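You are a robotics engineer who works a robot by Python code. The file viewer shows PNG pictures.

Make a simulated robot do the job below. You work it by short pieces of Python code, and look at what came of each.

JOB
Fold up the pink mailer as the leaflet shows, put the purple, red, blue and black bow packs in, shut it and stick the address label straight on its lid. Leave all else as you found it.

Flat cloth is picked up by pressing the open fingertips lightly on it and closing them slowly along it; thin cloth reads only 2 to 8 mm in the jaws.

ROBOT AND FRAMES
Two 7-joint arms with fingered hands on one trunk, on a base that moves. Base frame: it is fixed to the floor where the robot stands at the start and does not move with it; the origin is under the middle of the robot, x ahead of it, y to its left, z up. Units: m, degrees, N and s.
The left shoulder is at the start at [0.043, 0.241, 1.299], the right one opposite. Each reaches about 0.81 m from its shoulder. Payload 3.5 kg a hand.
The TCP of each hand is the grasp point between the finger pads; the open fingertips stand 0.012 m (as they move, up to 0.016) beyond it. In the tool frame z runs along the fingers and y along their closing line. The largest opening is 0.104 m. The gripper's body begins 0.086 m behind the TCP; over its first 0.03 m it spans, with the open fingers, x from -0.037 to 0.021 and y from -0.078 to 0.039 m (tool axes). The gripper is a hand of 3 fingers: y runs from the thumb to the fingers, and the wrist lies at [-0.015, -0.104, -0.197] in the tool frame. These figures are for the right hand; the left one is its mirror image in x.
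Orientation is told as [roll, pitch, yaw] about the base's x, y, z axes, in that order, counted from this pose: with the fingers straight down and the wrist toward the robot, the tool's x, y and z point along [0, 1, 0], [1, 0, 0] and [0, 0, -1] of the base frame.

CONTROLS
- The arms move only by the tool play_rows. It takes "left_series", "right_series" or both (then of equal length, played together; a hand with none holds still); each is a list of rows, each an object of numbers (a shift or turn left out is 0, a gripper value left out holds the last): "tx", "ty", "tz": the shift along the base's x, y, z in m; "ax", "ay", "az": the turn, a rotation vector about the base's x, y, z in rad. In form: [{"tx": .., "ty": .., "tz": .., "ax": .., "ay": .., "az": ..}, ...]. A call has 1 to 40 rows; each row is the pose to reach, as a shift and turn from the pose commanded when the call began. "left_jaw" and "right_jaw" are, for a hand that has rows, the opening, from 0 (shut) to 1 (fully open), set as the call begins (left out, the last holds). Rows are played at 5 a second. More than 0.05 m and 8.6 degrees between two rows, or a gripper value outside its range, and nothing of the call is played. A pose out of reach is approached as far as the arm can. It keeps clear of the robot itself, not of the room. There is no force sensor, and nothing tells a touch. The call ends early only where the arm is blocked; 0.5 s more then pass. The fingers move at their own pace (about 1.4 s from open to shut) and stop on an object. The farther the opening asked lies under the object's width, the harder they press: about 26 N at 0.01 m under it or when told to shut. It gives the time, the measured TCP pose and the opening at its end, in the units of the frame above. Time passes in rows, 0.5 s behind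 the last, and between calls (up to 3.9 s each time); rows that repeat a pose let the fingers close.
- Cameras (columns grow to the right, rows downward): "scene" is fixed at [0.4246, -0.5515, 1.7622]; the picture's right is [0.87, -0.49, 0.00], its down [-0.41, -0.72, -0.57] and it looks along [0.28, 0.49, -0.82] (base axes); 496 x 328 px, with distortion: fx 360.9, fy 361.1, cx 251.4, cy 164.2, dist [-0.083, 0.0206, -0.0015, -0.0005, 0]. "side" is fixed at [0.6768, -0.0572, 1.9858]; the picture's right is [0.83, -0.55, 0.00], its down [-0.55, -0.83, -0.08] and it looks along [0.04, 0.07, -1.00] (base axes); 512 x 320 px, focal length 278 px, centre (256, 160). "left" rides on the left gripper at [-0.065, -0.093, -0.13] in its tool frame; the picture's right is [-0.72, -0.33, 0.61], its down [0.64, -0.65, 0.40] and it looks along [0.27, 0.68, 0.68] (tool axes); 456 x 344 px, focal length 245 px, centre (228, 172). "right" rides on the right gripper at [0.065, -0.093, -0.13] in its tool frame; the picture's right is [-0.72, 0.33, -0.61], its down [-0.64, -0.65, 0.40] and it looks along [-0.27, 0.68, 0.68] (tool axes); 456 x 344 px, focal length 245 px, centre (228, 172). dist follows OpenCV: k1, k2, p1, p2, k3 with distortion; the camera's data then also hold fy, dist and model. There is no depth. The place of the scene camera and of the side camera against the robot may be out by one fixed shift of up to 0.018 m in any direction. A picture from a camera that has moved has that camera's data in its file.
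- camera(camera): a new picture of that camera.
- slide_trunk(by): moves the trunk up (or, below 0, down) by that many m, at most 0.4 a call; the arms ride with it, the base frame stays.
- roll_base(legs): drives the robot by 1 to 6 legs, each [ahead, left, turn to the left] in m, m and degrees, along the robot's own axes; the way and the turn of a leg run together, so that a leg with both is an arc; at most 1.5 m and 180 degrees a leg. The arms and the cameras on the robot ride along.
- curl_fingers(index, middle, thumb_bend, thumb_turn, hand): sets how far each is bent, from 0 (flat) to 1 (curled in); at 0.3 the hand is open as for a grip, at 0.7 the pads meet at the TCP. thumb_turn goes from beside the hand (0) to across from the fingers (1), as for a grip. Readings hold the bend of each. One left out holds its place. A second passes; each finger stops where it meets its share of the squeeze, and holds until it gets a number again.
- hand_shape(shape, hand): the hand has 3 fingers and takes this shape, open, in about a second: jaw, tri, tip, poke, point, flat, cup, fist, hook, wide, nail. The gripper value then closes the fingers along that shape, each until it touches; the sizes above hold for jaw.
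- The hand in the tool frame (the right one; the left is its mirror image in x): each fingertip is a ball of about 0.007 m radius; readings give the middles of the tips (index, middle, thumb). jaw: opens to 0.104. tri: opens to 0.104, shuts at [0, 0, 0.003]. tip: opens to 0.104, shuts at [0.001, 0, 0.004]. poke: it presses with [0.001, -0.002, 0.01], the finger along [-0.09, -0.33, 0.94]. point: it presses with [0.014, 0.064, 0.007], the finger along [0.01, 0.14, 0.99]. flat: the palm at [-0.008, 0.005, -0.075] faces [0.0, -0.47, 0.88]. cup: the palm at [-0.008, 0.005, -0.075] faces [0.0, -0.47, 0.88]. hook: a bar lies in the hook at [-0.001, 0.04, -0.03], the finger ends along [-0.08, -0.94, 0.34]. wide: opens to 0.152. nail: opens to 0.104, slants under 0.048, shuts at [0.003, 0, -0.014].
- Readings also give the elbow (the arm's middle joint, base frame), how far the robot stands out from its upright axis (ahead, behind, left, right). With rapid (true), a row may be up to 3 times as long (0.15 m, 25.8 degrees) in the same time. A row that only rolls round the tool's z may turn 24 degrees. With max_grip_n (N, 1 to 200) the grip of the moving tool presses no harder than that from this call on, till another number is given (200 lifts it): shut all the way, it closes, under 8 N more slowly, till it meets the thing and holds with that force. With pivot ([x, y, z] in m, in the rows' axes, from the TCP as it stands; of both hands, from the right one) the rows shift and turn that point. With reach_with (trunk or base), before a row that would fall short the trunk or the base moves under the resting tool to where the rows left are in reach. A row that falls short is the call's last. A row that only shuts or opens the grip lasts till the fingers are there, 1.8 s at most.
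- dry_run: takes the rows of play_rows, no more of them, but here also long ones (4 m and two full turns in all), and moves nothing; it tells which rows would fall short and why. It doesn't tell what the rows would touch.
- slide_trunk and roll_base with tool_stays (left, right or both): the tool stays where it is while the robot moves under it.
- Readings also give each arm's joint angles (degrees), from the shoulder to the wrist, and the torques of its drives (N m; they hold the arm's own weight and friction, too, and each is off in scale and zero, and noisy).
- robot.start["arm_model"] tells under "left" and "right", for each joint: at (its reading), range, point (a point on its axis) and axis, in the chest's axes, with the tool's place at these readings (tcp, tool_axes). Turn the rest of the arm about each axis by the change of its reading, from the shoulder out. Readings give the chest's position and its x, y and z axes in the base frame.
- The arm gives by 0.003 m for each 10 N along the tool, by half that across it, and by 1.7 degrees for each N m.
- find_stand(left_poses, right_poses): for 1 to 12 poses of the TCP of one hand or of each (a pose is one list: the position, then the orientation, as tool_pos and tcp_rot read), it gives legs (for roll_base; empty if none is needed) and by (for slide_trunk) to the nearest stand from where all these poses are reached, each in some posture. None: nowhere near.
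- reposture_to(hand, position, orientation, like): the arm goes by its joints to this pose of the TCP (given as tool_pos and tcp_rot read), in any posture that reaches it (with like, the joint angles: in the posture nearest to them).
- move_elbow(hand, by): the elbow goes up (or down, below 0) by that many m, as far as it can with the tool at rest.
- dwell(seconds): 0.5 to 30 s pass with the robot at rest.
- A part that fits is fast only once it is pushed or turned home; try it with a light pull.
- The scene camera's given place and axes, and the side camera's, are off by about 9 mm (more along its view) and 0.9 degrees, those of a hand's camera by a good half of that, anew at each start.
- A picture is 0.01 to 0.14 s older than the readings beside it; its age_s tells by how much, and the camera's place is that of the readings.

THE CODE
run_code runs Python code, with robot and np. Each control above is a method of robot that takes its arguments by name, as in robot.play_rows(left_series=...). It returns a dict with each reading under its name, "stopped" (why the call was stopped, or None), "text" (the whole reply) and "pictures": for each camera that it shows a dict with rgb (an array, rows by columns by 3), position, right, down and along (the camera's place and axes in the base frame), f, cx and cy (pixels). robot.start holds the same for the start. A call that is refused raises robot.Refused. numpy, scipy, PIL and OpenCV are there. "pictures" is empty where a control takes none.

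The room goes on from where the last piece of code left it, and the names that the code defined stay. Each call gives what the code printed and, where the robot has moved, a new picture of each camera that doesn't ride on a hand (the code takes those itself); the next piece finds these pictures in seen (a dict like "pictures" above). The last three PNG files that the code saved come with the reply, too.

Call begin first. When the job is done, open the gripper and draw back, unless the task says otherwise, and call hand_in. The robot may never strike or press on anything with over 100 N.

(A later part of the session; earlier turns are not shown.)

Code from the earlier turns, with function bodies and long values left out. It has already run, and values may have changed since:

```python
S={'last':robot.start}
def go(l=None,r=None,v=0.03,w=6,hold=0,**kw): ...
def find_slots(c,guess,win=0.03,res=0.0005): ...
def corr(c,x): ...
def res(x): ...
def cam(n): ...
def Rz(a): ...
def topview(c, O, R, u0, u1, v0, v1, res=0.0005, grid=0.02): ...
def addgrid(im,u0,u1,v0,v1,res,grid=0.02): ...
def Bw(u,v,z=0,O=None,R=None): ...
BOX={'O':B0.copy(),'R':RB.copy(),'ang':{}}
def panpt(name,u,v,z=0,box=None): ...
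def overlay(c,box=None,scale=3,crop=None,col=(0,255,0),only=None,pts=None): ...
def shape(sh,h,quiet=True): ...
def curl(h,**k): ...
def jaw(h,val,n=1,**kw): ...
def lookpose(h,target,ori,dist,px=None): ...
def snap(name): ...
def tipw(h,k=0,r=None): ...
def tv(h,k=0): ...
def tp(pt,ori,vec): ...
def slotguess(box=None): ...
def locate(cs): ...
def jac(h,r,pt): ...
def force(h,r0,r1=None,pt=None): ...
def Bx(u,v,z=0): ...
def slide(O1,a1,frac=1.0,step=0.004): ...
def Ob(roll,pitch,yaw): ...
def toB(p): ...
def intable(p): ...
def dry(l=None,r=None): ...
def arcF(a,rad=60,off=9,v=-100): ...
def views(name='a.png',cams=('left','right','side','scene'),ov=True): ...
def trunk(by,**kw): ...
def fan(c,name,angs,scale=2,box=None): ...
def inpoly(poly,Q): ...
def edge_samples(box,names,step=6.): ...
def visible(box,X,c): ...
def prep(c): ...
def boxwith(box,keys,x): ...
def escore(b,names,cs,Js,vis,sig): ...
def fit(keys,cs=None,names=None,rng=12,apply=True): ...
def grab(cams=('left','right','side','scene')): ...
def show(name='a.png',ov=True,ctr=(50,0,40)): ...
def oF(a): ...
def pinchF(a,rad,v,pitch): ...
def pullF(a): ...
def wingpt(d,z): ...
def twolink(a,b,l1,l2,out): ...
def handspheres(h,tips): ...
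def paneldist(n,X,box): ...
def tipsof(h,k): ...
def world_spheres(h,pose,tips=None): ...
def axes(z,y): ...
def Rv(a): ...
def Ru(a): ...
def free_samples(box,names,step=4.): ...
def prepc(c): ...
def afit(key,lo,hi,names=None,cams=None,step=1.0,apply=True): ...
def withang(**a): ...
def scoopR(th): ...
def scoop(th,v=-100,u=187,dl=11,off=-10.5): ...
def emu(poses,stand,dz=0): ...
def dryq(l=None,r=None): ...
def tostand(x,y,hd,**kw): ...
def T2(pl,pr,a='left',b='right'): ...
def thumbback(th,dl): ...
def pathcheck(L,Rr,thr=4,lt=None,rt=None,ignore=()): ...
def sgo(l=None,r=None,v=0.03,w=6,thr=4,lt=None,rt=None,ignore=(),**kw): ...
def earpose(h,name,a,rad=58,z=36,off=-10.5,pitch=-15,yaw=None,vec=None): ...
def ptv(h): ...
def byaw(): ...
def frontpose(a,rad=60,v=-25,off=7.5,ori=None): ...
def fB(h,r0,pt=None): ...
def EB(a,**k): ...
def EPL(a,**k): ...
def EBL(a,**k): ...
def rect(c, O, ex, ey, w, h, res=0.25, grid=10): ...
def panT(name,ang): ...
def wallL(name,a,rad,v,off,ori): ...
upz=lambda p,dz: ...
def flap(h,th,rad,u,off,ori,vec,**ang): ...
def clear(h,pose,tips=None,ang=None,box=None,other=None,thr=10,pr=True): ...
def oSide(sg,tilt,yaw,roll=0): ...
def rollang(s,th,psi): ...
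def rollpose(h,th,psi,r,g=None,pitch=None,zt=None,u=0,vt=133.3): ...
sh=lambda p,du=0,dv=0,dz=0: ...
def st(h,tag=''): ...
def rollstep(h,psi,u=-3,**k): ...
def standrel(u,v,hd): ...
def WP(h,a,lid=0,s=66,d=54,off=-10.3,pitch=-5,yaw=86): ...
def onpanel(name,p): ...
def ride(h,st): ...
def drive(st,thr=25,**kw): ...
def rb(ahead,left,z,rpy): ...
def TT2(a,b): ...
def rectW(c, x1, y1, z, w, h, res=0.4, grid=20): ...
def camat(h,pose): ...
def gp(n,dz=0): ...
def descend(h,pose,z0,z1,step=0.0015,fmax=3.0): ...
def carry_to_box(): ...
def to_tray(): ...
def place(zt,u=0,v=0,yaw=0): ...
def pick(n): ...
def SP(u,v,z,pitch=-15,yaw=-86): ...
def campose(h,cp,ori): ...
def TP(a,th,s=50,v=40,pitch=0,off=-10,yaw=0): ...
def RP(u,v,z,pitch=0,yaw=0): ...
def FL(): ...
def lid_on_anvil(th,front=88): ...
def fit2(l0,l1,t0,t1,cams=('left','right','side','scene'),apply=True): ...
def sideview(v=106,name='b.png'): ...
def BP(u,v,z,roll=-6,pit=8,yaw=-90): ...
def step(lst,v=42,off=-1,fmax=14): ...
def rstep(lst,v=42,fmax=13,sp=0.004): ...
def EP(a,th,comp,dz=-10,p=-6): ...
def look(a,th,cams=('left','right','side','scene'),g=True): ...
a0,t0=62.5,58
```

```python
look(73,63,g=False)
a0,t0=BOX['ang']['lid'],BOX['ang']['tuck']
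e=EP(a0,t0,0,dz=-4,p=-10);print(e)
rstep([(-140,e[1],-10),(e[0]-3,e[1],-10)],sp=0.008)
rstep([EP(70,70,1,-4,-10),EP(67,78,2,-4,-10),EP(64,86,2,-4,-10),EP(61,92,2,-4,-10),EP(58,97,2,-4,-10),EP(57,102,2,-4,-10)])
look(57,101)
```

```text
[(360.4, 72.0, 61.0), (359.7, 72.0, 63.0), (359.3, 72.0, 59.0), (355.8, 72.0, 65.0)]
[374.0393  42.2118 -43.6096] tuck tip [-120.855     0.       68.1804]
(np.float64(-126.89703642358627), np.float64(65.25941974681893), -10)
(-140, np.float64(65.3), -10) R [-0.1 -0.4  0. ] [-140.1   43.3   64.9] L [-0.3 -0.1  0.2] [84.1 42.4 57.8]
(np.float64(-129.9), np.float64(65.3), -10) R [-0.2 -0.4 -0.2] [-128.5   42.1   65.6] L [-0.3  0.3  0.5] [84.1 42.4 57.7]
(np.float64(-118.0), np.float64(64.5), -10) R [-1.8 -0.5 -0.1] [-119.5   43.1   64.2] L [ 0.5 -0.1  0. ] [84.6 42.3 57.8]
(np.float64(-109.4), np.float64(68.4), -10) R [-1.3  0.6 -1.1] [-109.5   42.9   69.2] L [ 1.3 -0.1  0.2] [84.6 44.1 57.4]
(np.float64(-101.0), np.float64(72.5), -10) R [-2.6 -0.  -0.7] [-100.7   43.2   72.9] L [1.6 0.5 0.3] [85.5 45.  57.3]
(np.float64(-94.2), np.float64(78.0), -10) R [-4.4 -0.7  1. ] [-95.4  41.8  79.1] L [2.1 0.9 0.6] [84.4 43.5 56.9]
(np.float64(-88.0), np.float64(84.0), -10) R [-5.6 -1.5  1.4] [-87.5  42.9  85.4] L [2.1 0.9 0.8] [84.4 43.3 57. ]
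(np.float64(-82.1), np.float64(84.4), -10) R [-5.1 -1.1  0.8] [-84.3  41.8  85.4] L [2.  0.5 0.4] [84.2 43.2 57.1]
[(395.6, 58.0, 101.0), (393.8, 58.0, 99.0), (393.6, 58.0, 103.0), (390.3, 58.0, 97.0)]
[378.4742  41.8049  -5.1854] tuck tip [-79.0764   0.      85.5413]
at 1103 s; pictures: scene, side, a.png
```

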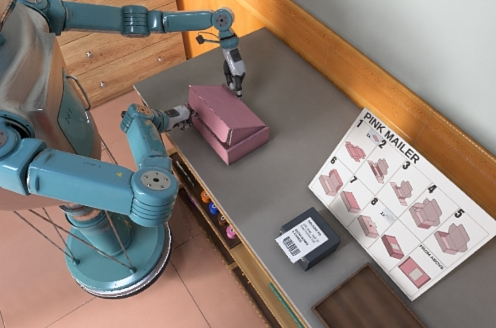

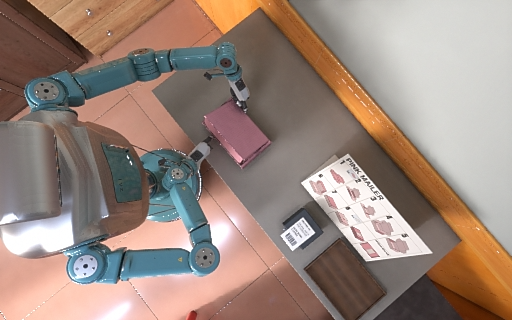

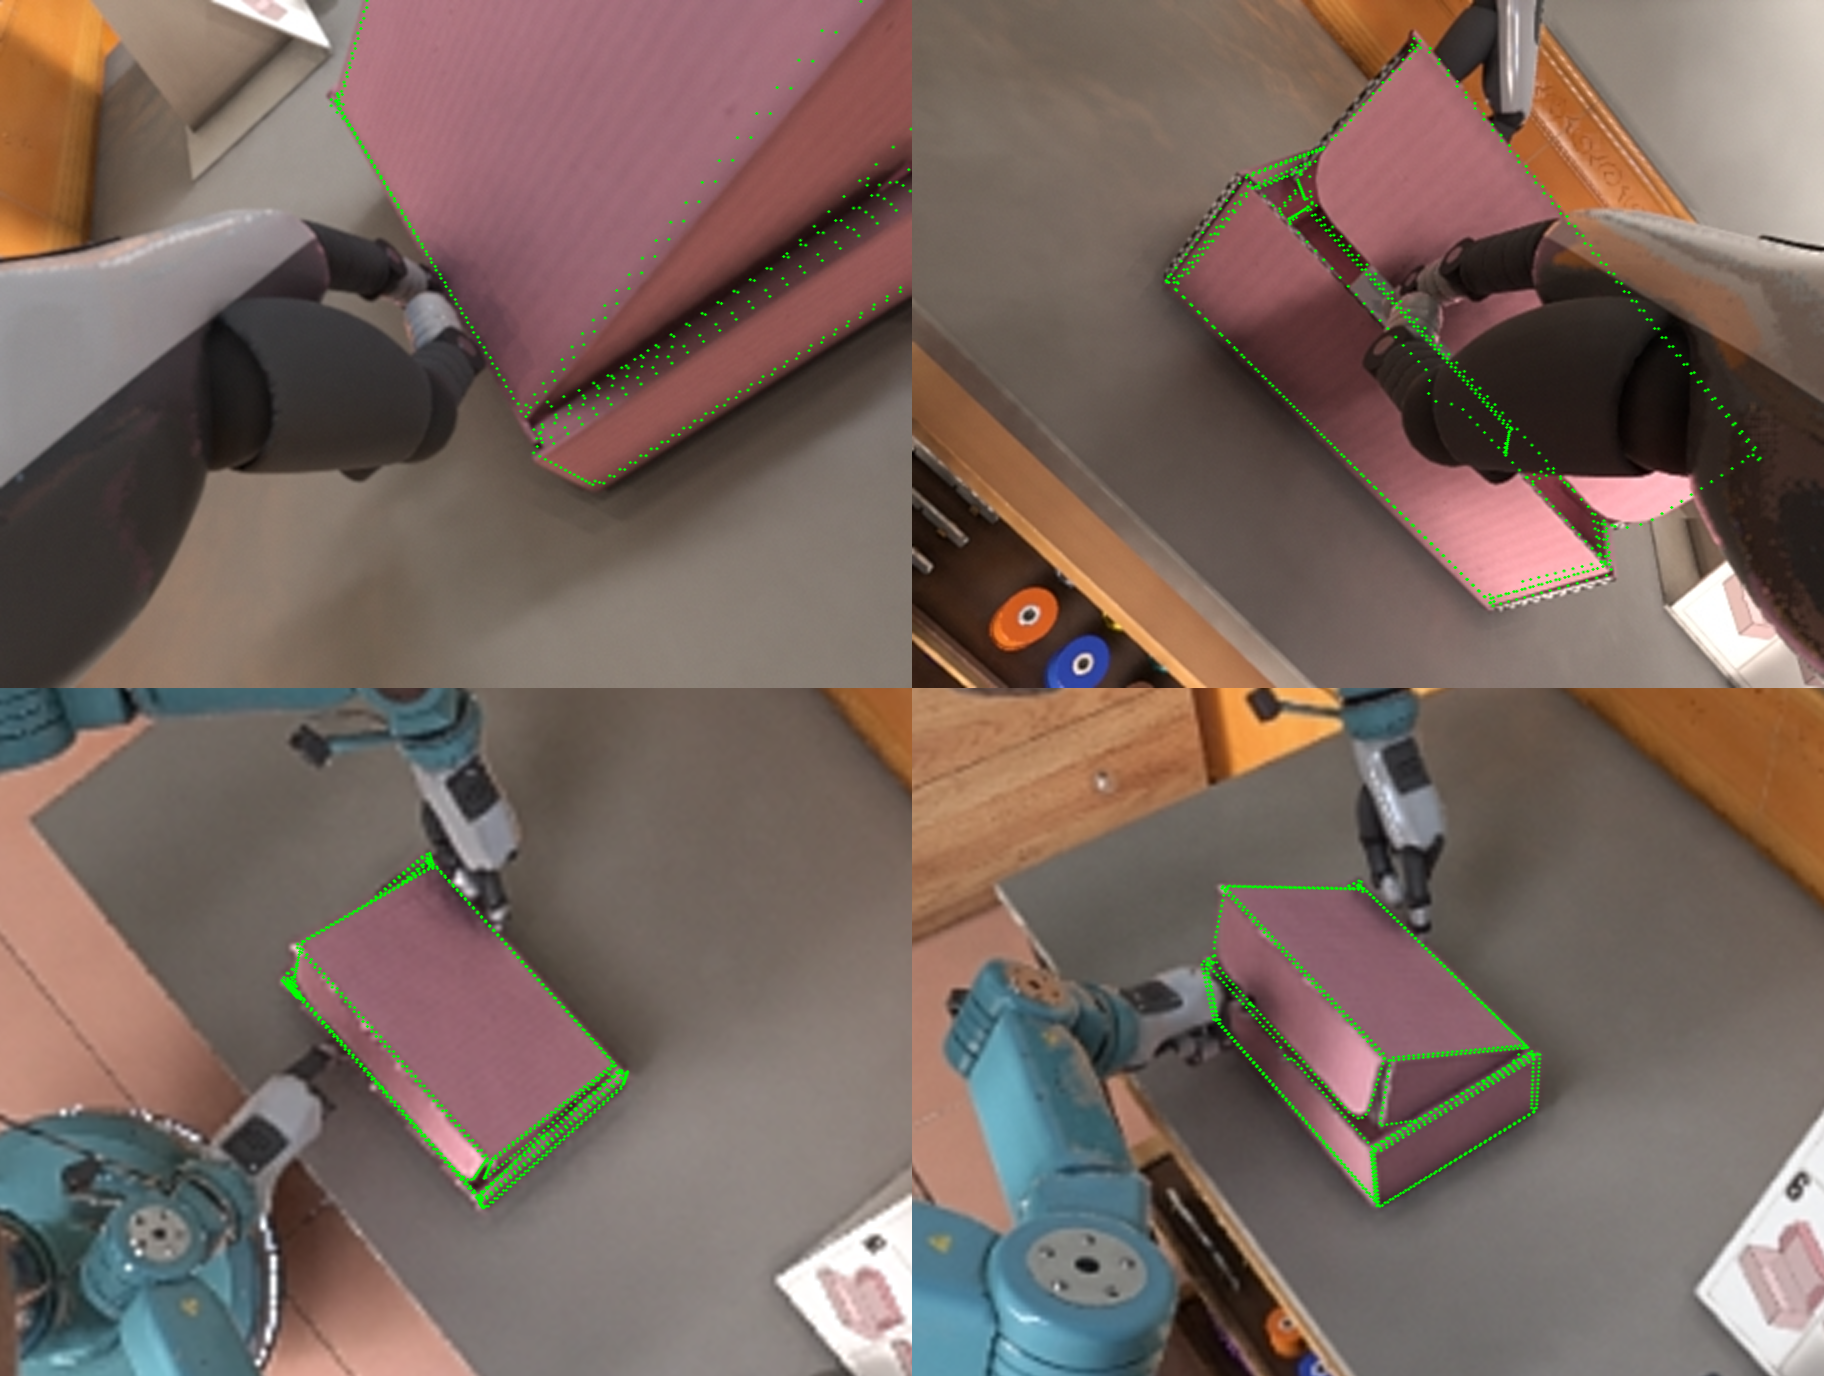

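```python
rstep([(-81,90,-12),(-79.5,96,-14),(-78,102,-16),(-76.5,108,-18)])
look(54,100)
```

```text
(-81, 90, -12) R [-5.1 -0.8  0.8] [-79.3  42.1  91.6] L [1.9 0.3 0.3] [85.2 43.7 57. ]
(-79.5, 96, -14) R [-4.5 -0.6  0.3] [-76.8  43.2  96.2] L [1.9 0.6 0.6] [85.  43.7 57.5]
(-78, 102, -16) R [-4.7 -1.2  0.8] [-74.9  42.1 103. ] L [1.9 0.5 0.2] [84.5 42.7 57. ]
(-76.5, 108, -18) R [-2.1  0.3 -0.7] [-77.8  42.7 107.9] L [1.5 0.4 0.1] [84.1 42.5 57.6]
[(366.4, 49.0, 104.0), (365.9, 49.0, 102.0), (364.5, 49.0, 100.0), (363.0, 49.0, 106.0)]
[379.2921  42.6957  -5.5469] tuck tip [-71.6969   0.     108.2054]
at 1107 s; pictures: scene, side, a.png
```

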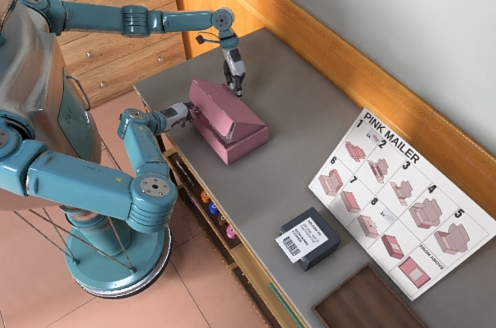

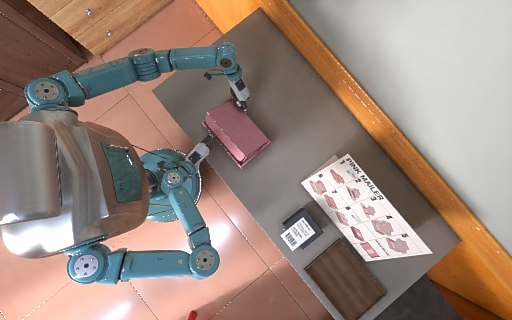

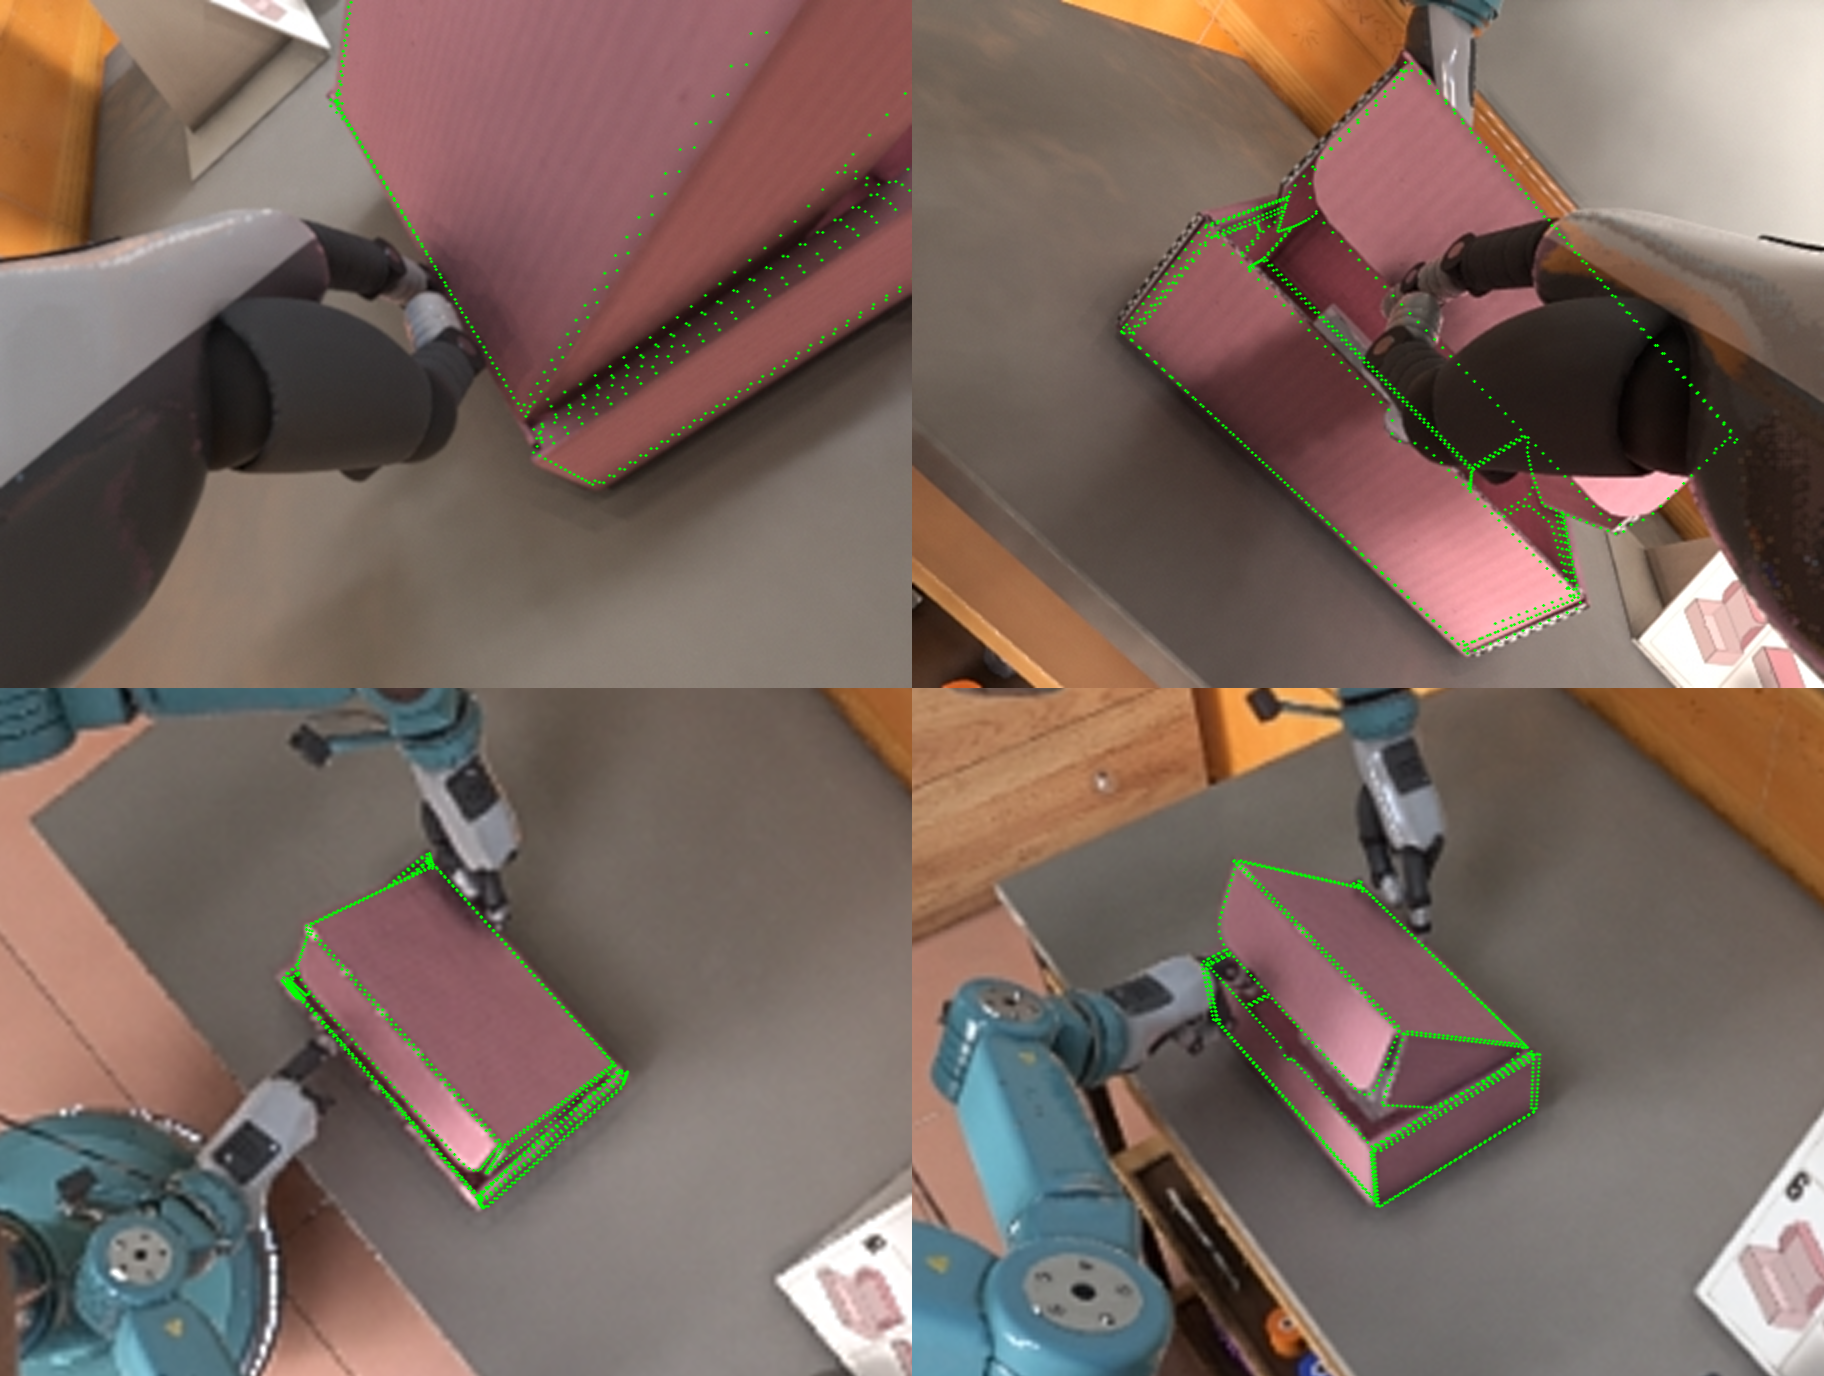

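```python
step([(51,97,72,-18),(52,89,72,-18),(52,87,66,-18),(52,87,60,-18),(52,87,54,-18),(52,88,48,-18)],off=-5.5)
look(52,88)
```

```text
(51, 97, 72) R [-3.5 -0.8  0.3] [-83.7  43.1 109.9] cmd [-84.9  42.  107.3] L [1.  0.2 0.3] [83.9 42.5 57.5]
(52, 89, 72) R [-2.7 -0.5  0.6] [-92.8  43.5 109.1] cmd [-93.5  42.  110.5] L [ 0.3 -0.   0.4] [84.1 44.1 58.3]
(52, 87, 66) R [-1.9 -0.1 -0.4] [-91.6  41.8 117.3] cmd [-91.6  42.  116.8] L [0.7 0.3 0.5] [85.1 43.2 57.8]
(52, 87, 60) R [-2.1  0.3 -0.4] [-88.   42.5 120.9] cmd [-87.7  42.  121.4] L [ 1.2 -0.2  0.4] [85.3 44.4 58.1]
(52, 87, 54) R [-2.2  0.  -0.7] [-81.3  43.2 127.1] cmd [-83.8  42.  126. ] L [1.6 0.5 0.5] [84.2 44.1 58.8]
(52, 88, 48) R [-5.1 -1.6  1.2] [-78.4  43.4 131.6] cmd [-79.4  42.  130. ] L [1.6 0.9 0.7] [84.4 42.9 57. ]
[(245.7, 46.0, 84.0), (245.4, 46.0, 82.0), (245.1, 46.0, 92.0), (244.9, 46.0, 94.0)]
[368.3606  43.3859   5.5629] tuck tip [-88.4635  -0.     131.2745]
at 1112 s; pictures: scene, side, a.png
```

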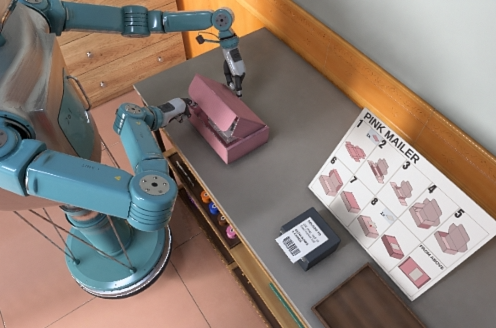

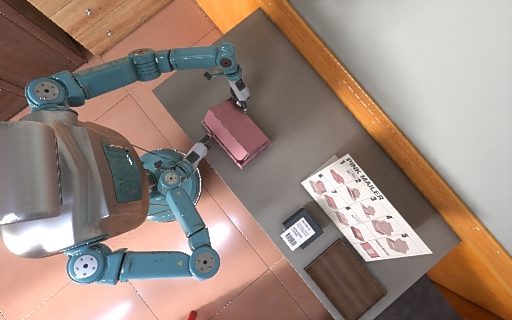

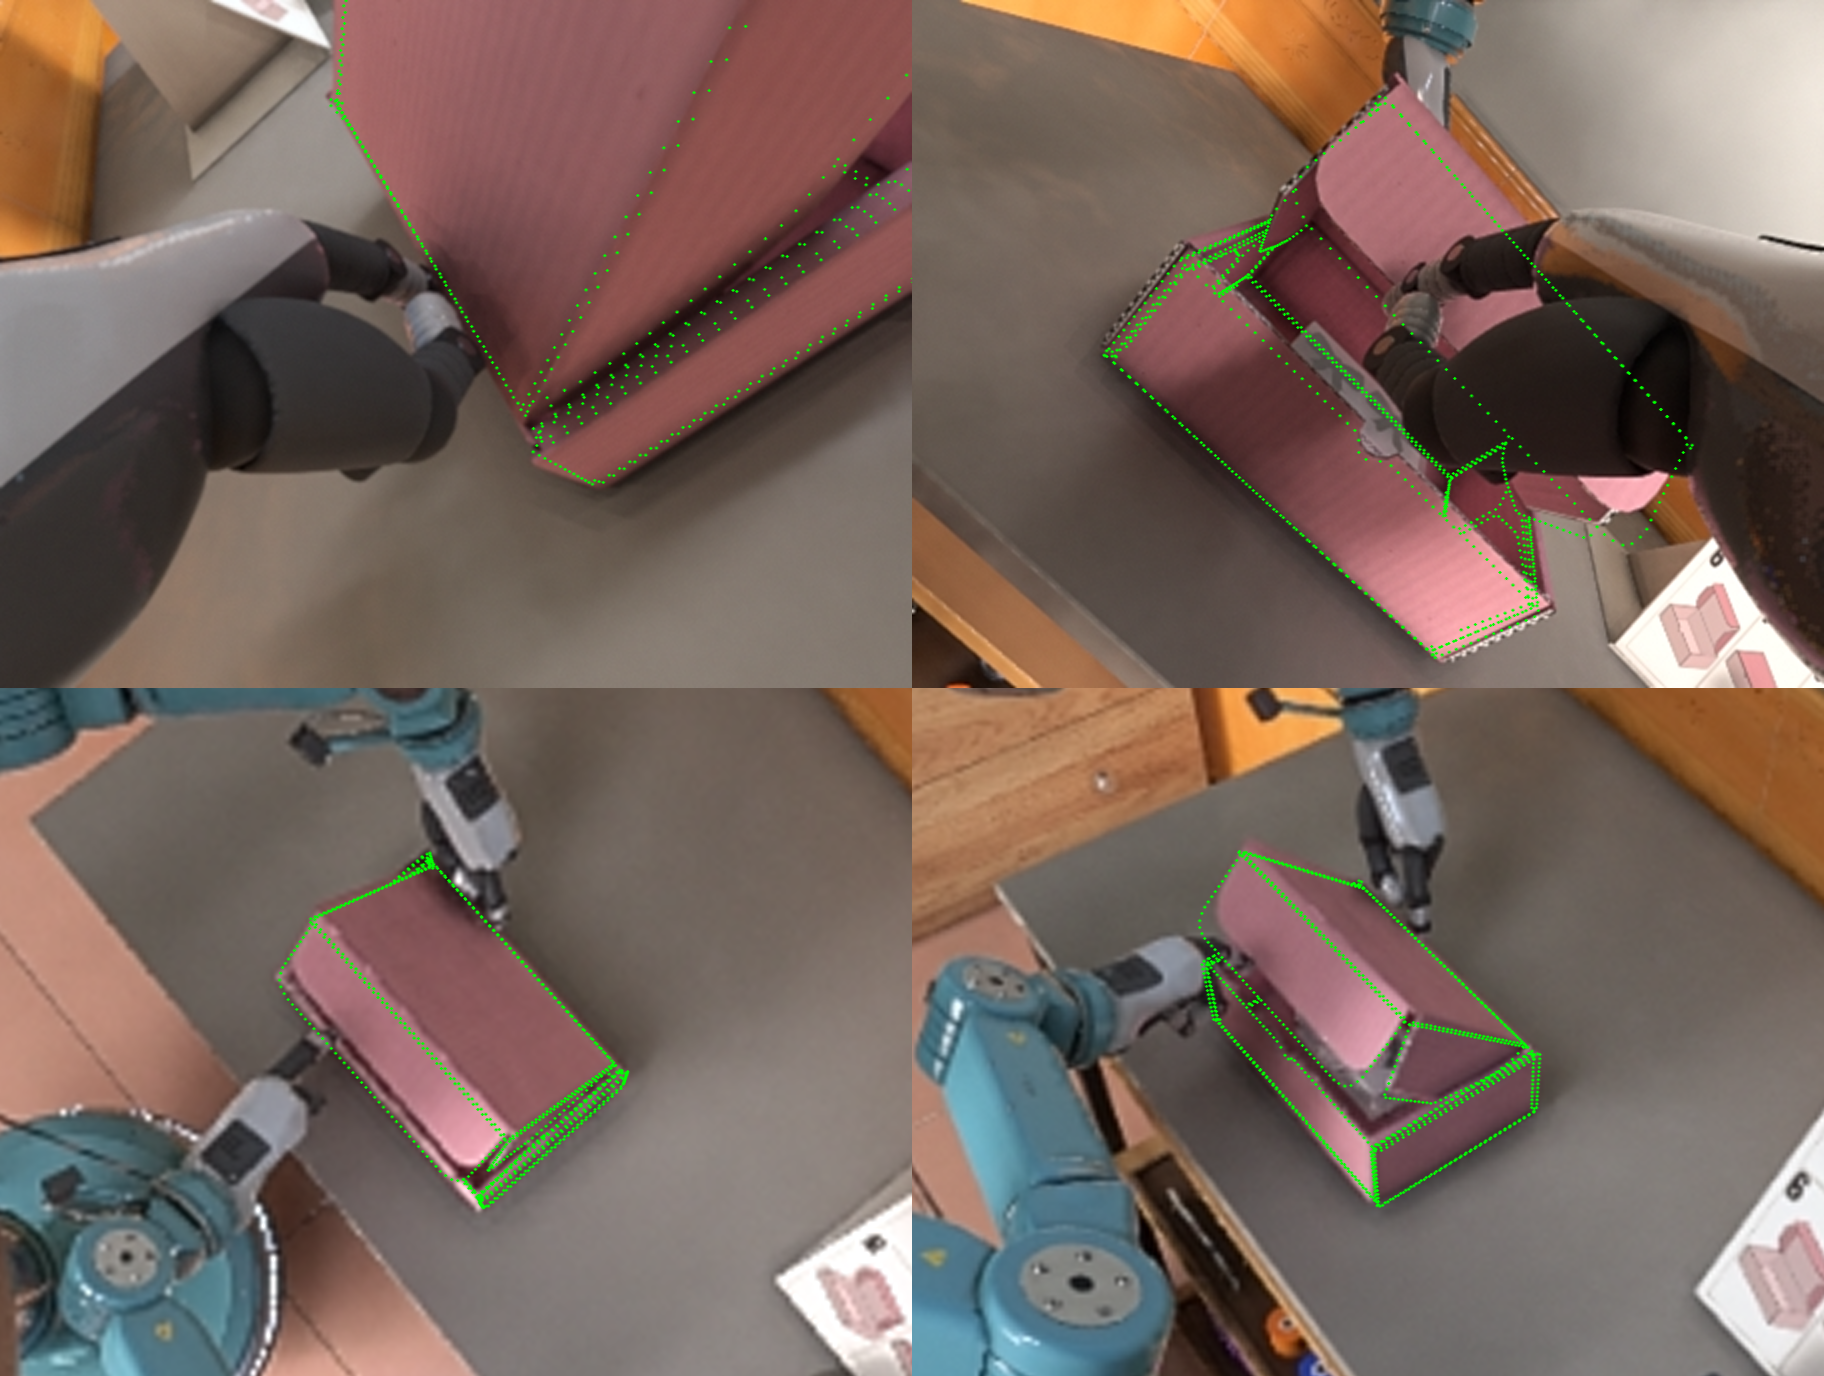

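```python
look(42,96,g=False)
a0=BOX['ang']['lid'];s0=onpanel('tuck',tipw('right'))[0]-307;print(a0,s0)
step([(a0+3,101,s0,-18),(a0+7,105,s0,-18),(a0+10,108,s0,-18)],off=-4)
look(a0+10,107)
```

```text
[(388.0, 42.0, 92.0), (387.3, 42.0, 90.0), (385.4, 42.0, 94.0), (385.0, 41.0, 96.0)]
[379.5227  43.3859   1.2654] tuck tip [-77.4812   0.     135.3512]
42.0 73.32337804434587
(np.float64(45.0), 101, np.float64(73.32337804434587)) R [-3.3 -0.6  0.1] [-73.8  43.3 120.2] cmd [-75.8  42.  119. ] L [ 1.1  0.4 -0.2] [83.6 42.7 58.7]
(np.float64(49.0), 105, np.float64(73.32337804434587)) R [-3.2 -0.2  0.4] [-73.9  43.4 105.6] cmd [-74.3  42.  105.7] L [ 0.7 -0.5  0. ] [84.5 42.7 58.2]
(np.float64(52.0), 108, np.float64(73.32337804434587)) R [-4.6 -0.8  1.4] [-75.6  43.9  97.3] cmd [-72.3  42.   96.3] L [0.9 0.3 0.5] [84.6 43.9 57.4]
[(362.6, 48.0, 99.0), (362.0, 48.0, 97.0), (360.8, 48.0, 101.0), (355.3, 48.0, 103.0)]
[390.1872  43.8866   8.6135] tuck tip [-76.3484   0.     113.8147]
at 1116 s; pictures: scene, side, a.png
```

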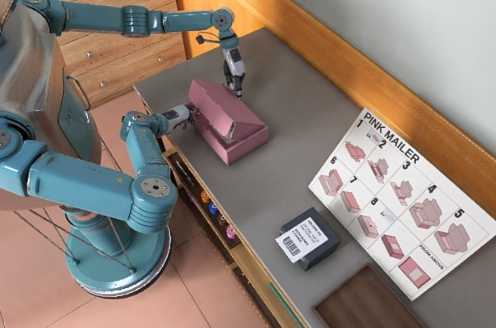

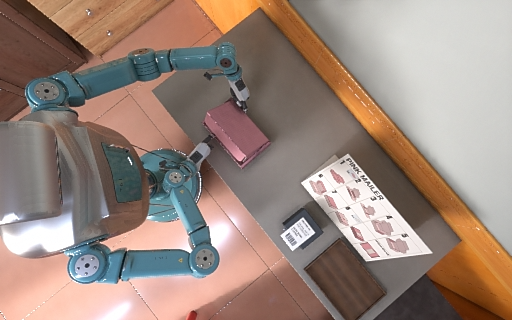

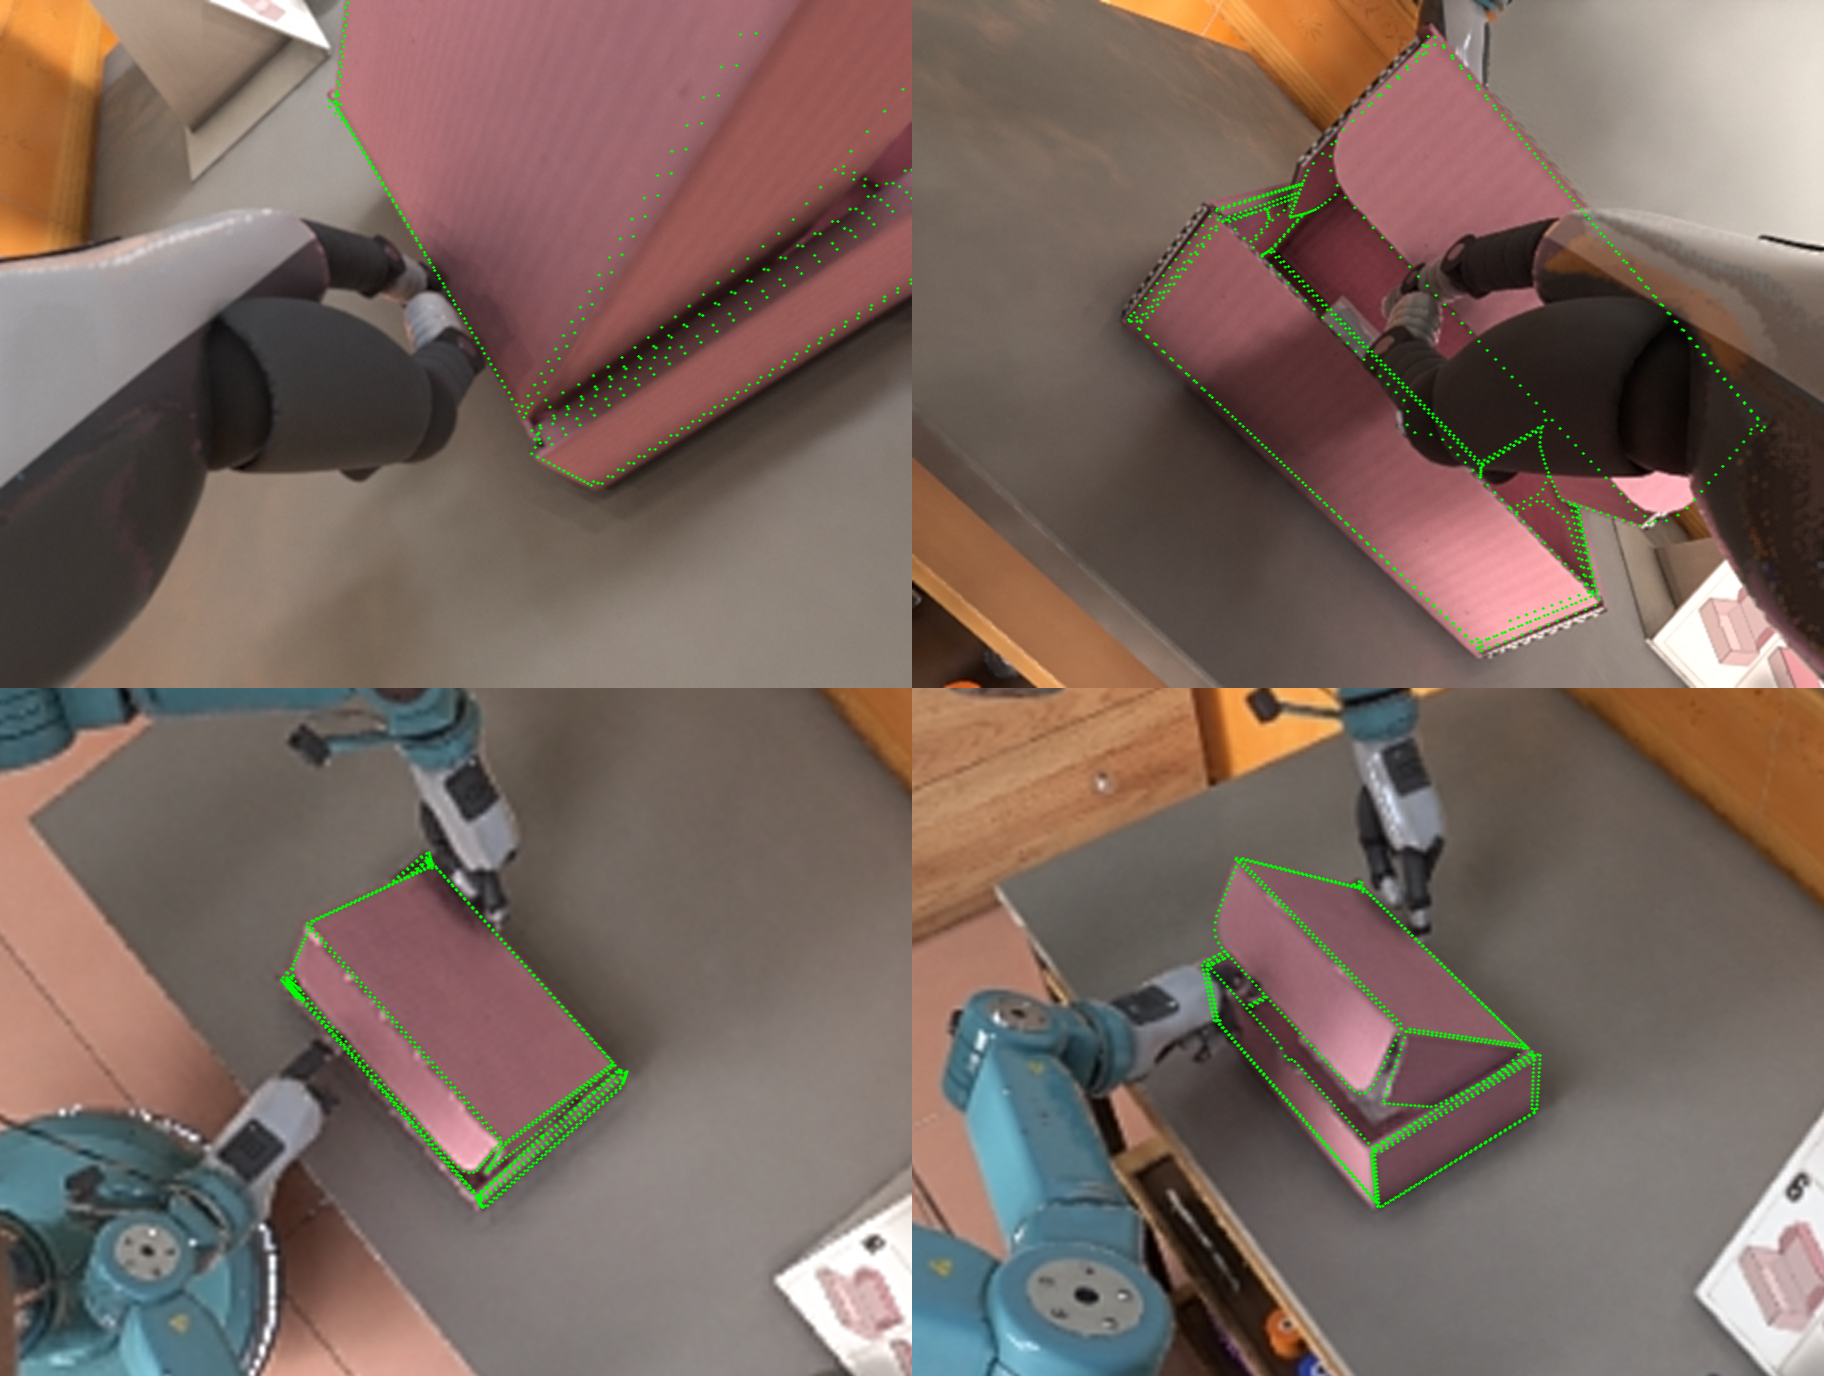

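```python
rstep([(-69,94,-13),(-65,93,-9)])
look(48,106)
rstep([(-72,98,-8),(-82,106,-8),(-92,114,-8),(-104,120,-8),(-120,125,-8),(-135,128,-10)],sp=0.005)
import shutil;shutil.copy('a.png','b.png')
look(51,72)
```

```text
(-69, 94, -13) R [-5.6 -0.9  1.6] [-68.1  42.6  95.6] L [1.5 0.1 0.3] [85.  43.7 58.3]
(-65, 93, -9) R [-5.5 -1.2  1.4] [-65.4  41.8  95.8] L [1.8 0.3 0.6] [85.1 43.8 58.3]
[(363.5, 47.0, 108.0), (362.7, 47.0, 106.0), (361.1, 47.0, 110.0), (360.7, 47.0, 104.0)]
[390.7396  41.794    5.707 ] tuck tip [-65.933    0.     111.2559]
(-72, 98, -8) R [-6.2 -1.8  2.5] [-70.4  44.6  98.7] L [1.  1.  1.5] [84.8 42.8 58.2]
(-82, 106, -8) R [-4.3 -1.1  1.4] [-80.4  43.6 106.2] L [0.8 0.5 0.6] [84.5 42.6 59.2]
(-92, 114, -8) R [-4.3 -1.1  1.8] [-91.6  43.  114.7] L [ 0.2 -0.3  0.3] [84.5 43.3 58.5]
(-104, 120, -8) R [-3.6 -1.3  2. ] [-103.3   41.5  120.6] L [-0.3  0.   0.3] [84.4 43.2 57. ]
(-120, 125, -8) R [-1.6 -0.3  0.7] [-119.2   43.   126.1] L [-0.1  0.1  0.3] [84.5 43.2 57. ]
(-135, 128, -10) R [-2.9 -1.2  2.2] [-133.3   42.   128.3] L [-0.1  0.   0.3] [84.5 43.1 57. ]
[(287.3, 57.0, 72.0), (287.1, 57.0, 74.0), (286.2, 57.0, 70.0), (285.5, 57.0, 76.0)]
[383.4346  42.0092 -32.6284] tuck tip [-107.3446   -0.      108.6312]
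at 1124 s; pictures: scene, side, b.png, a.png
```

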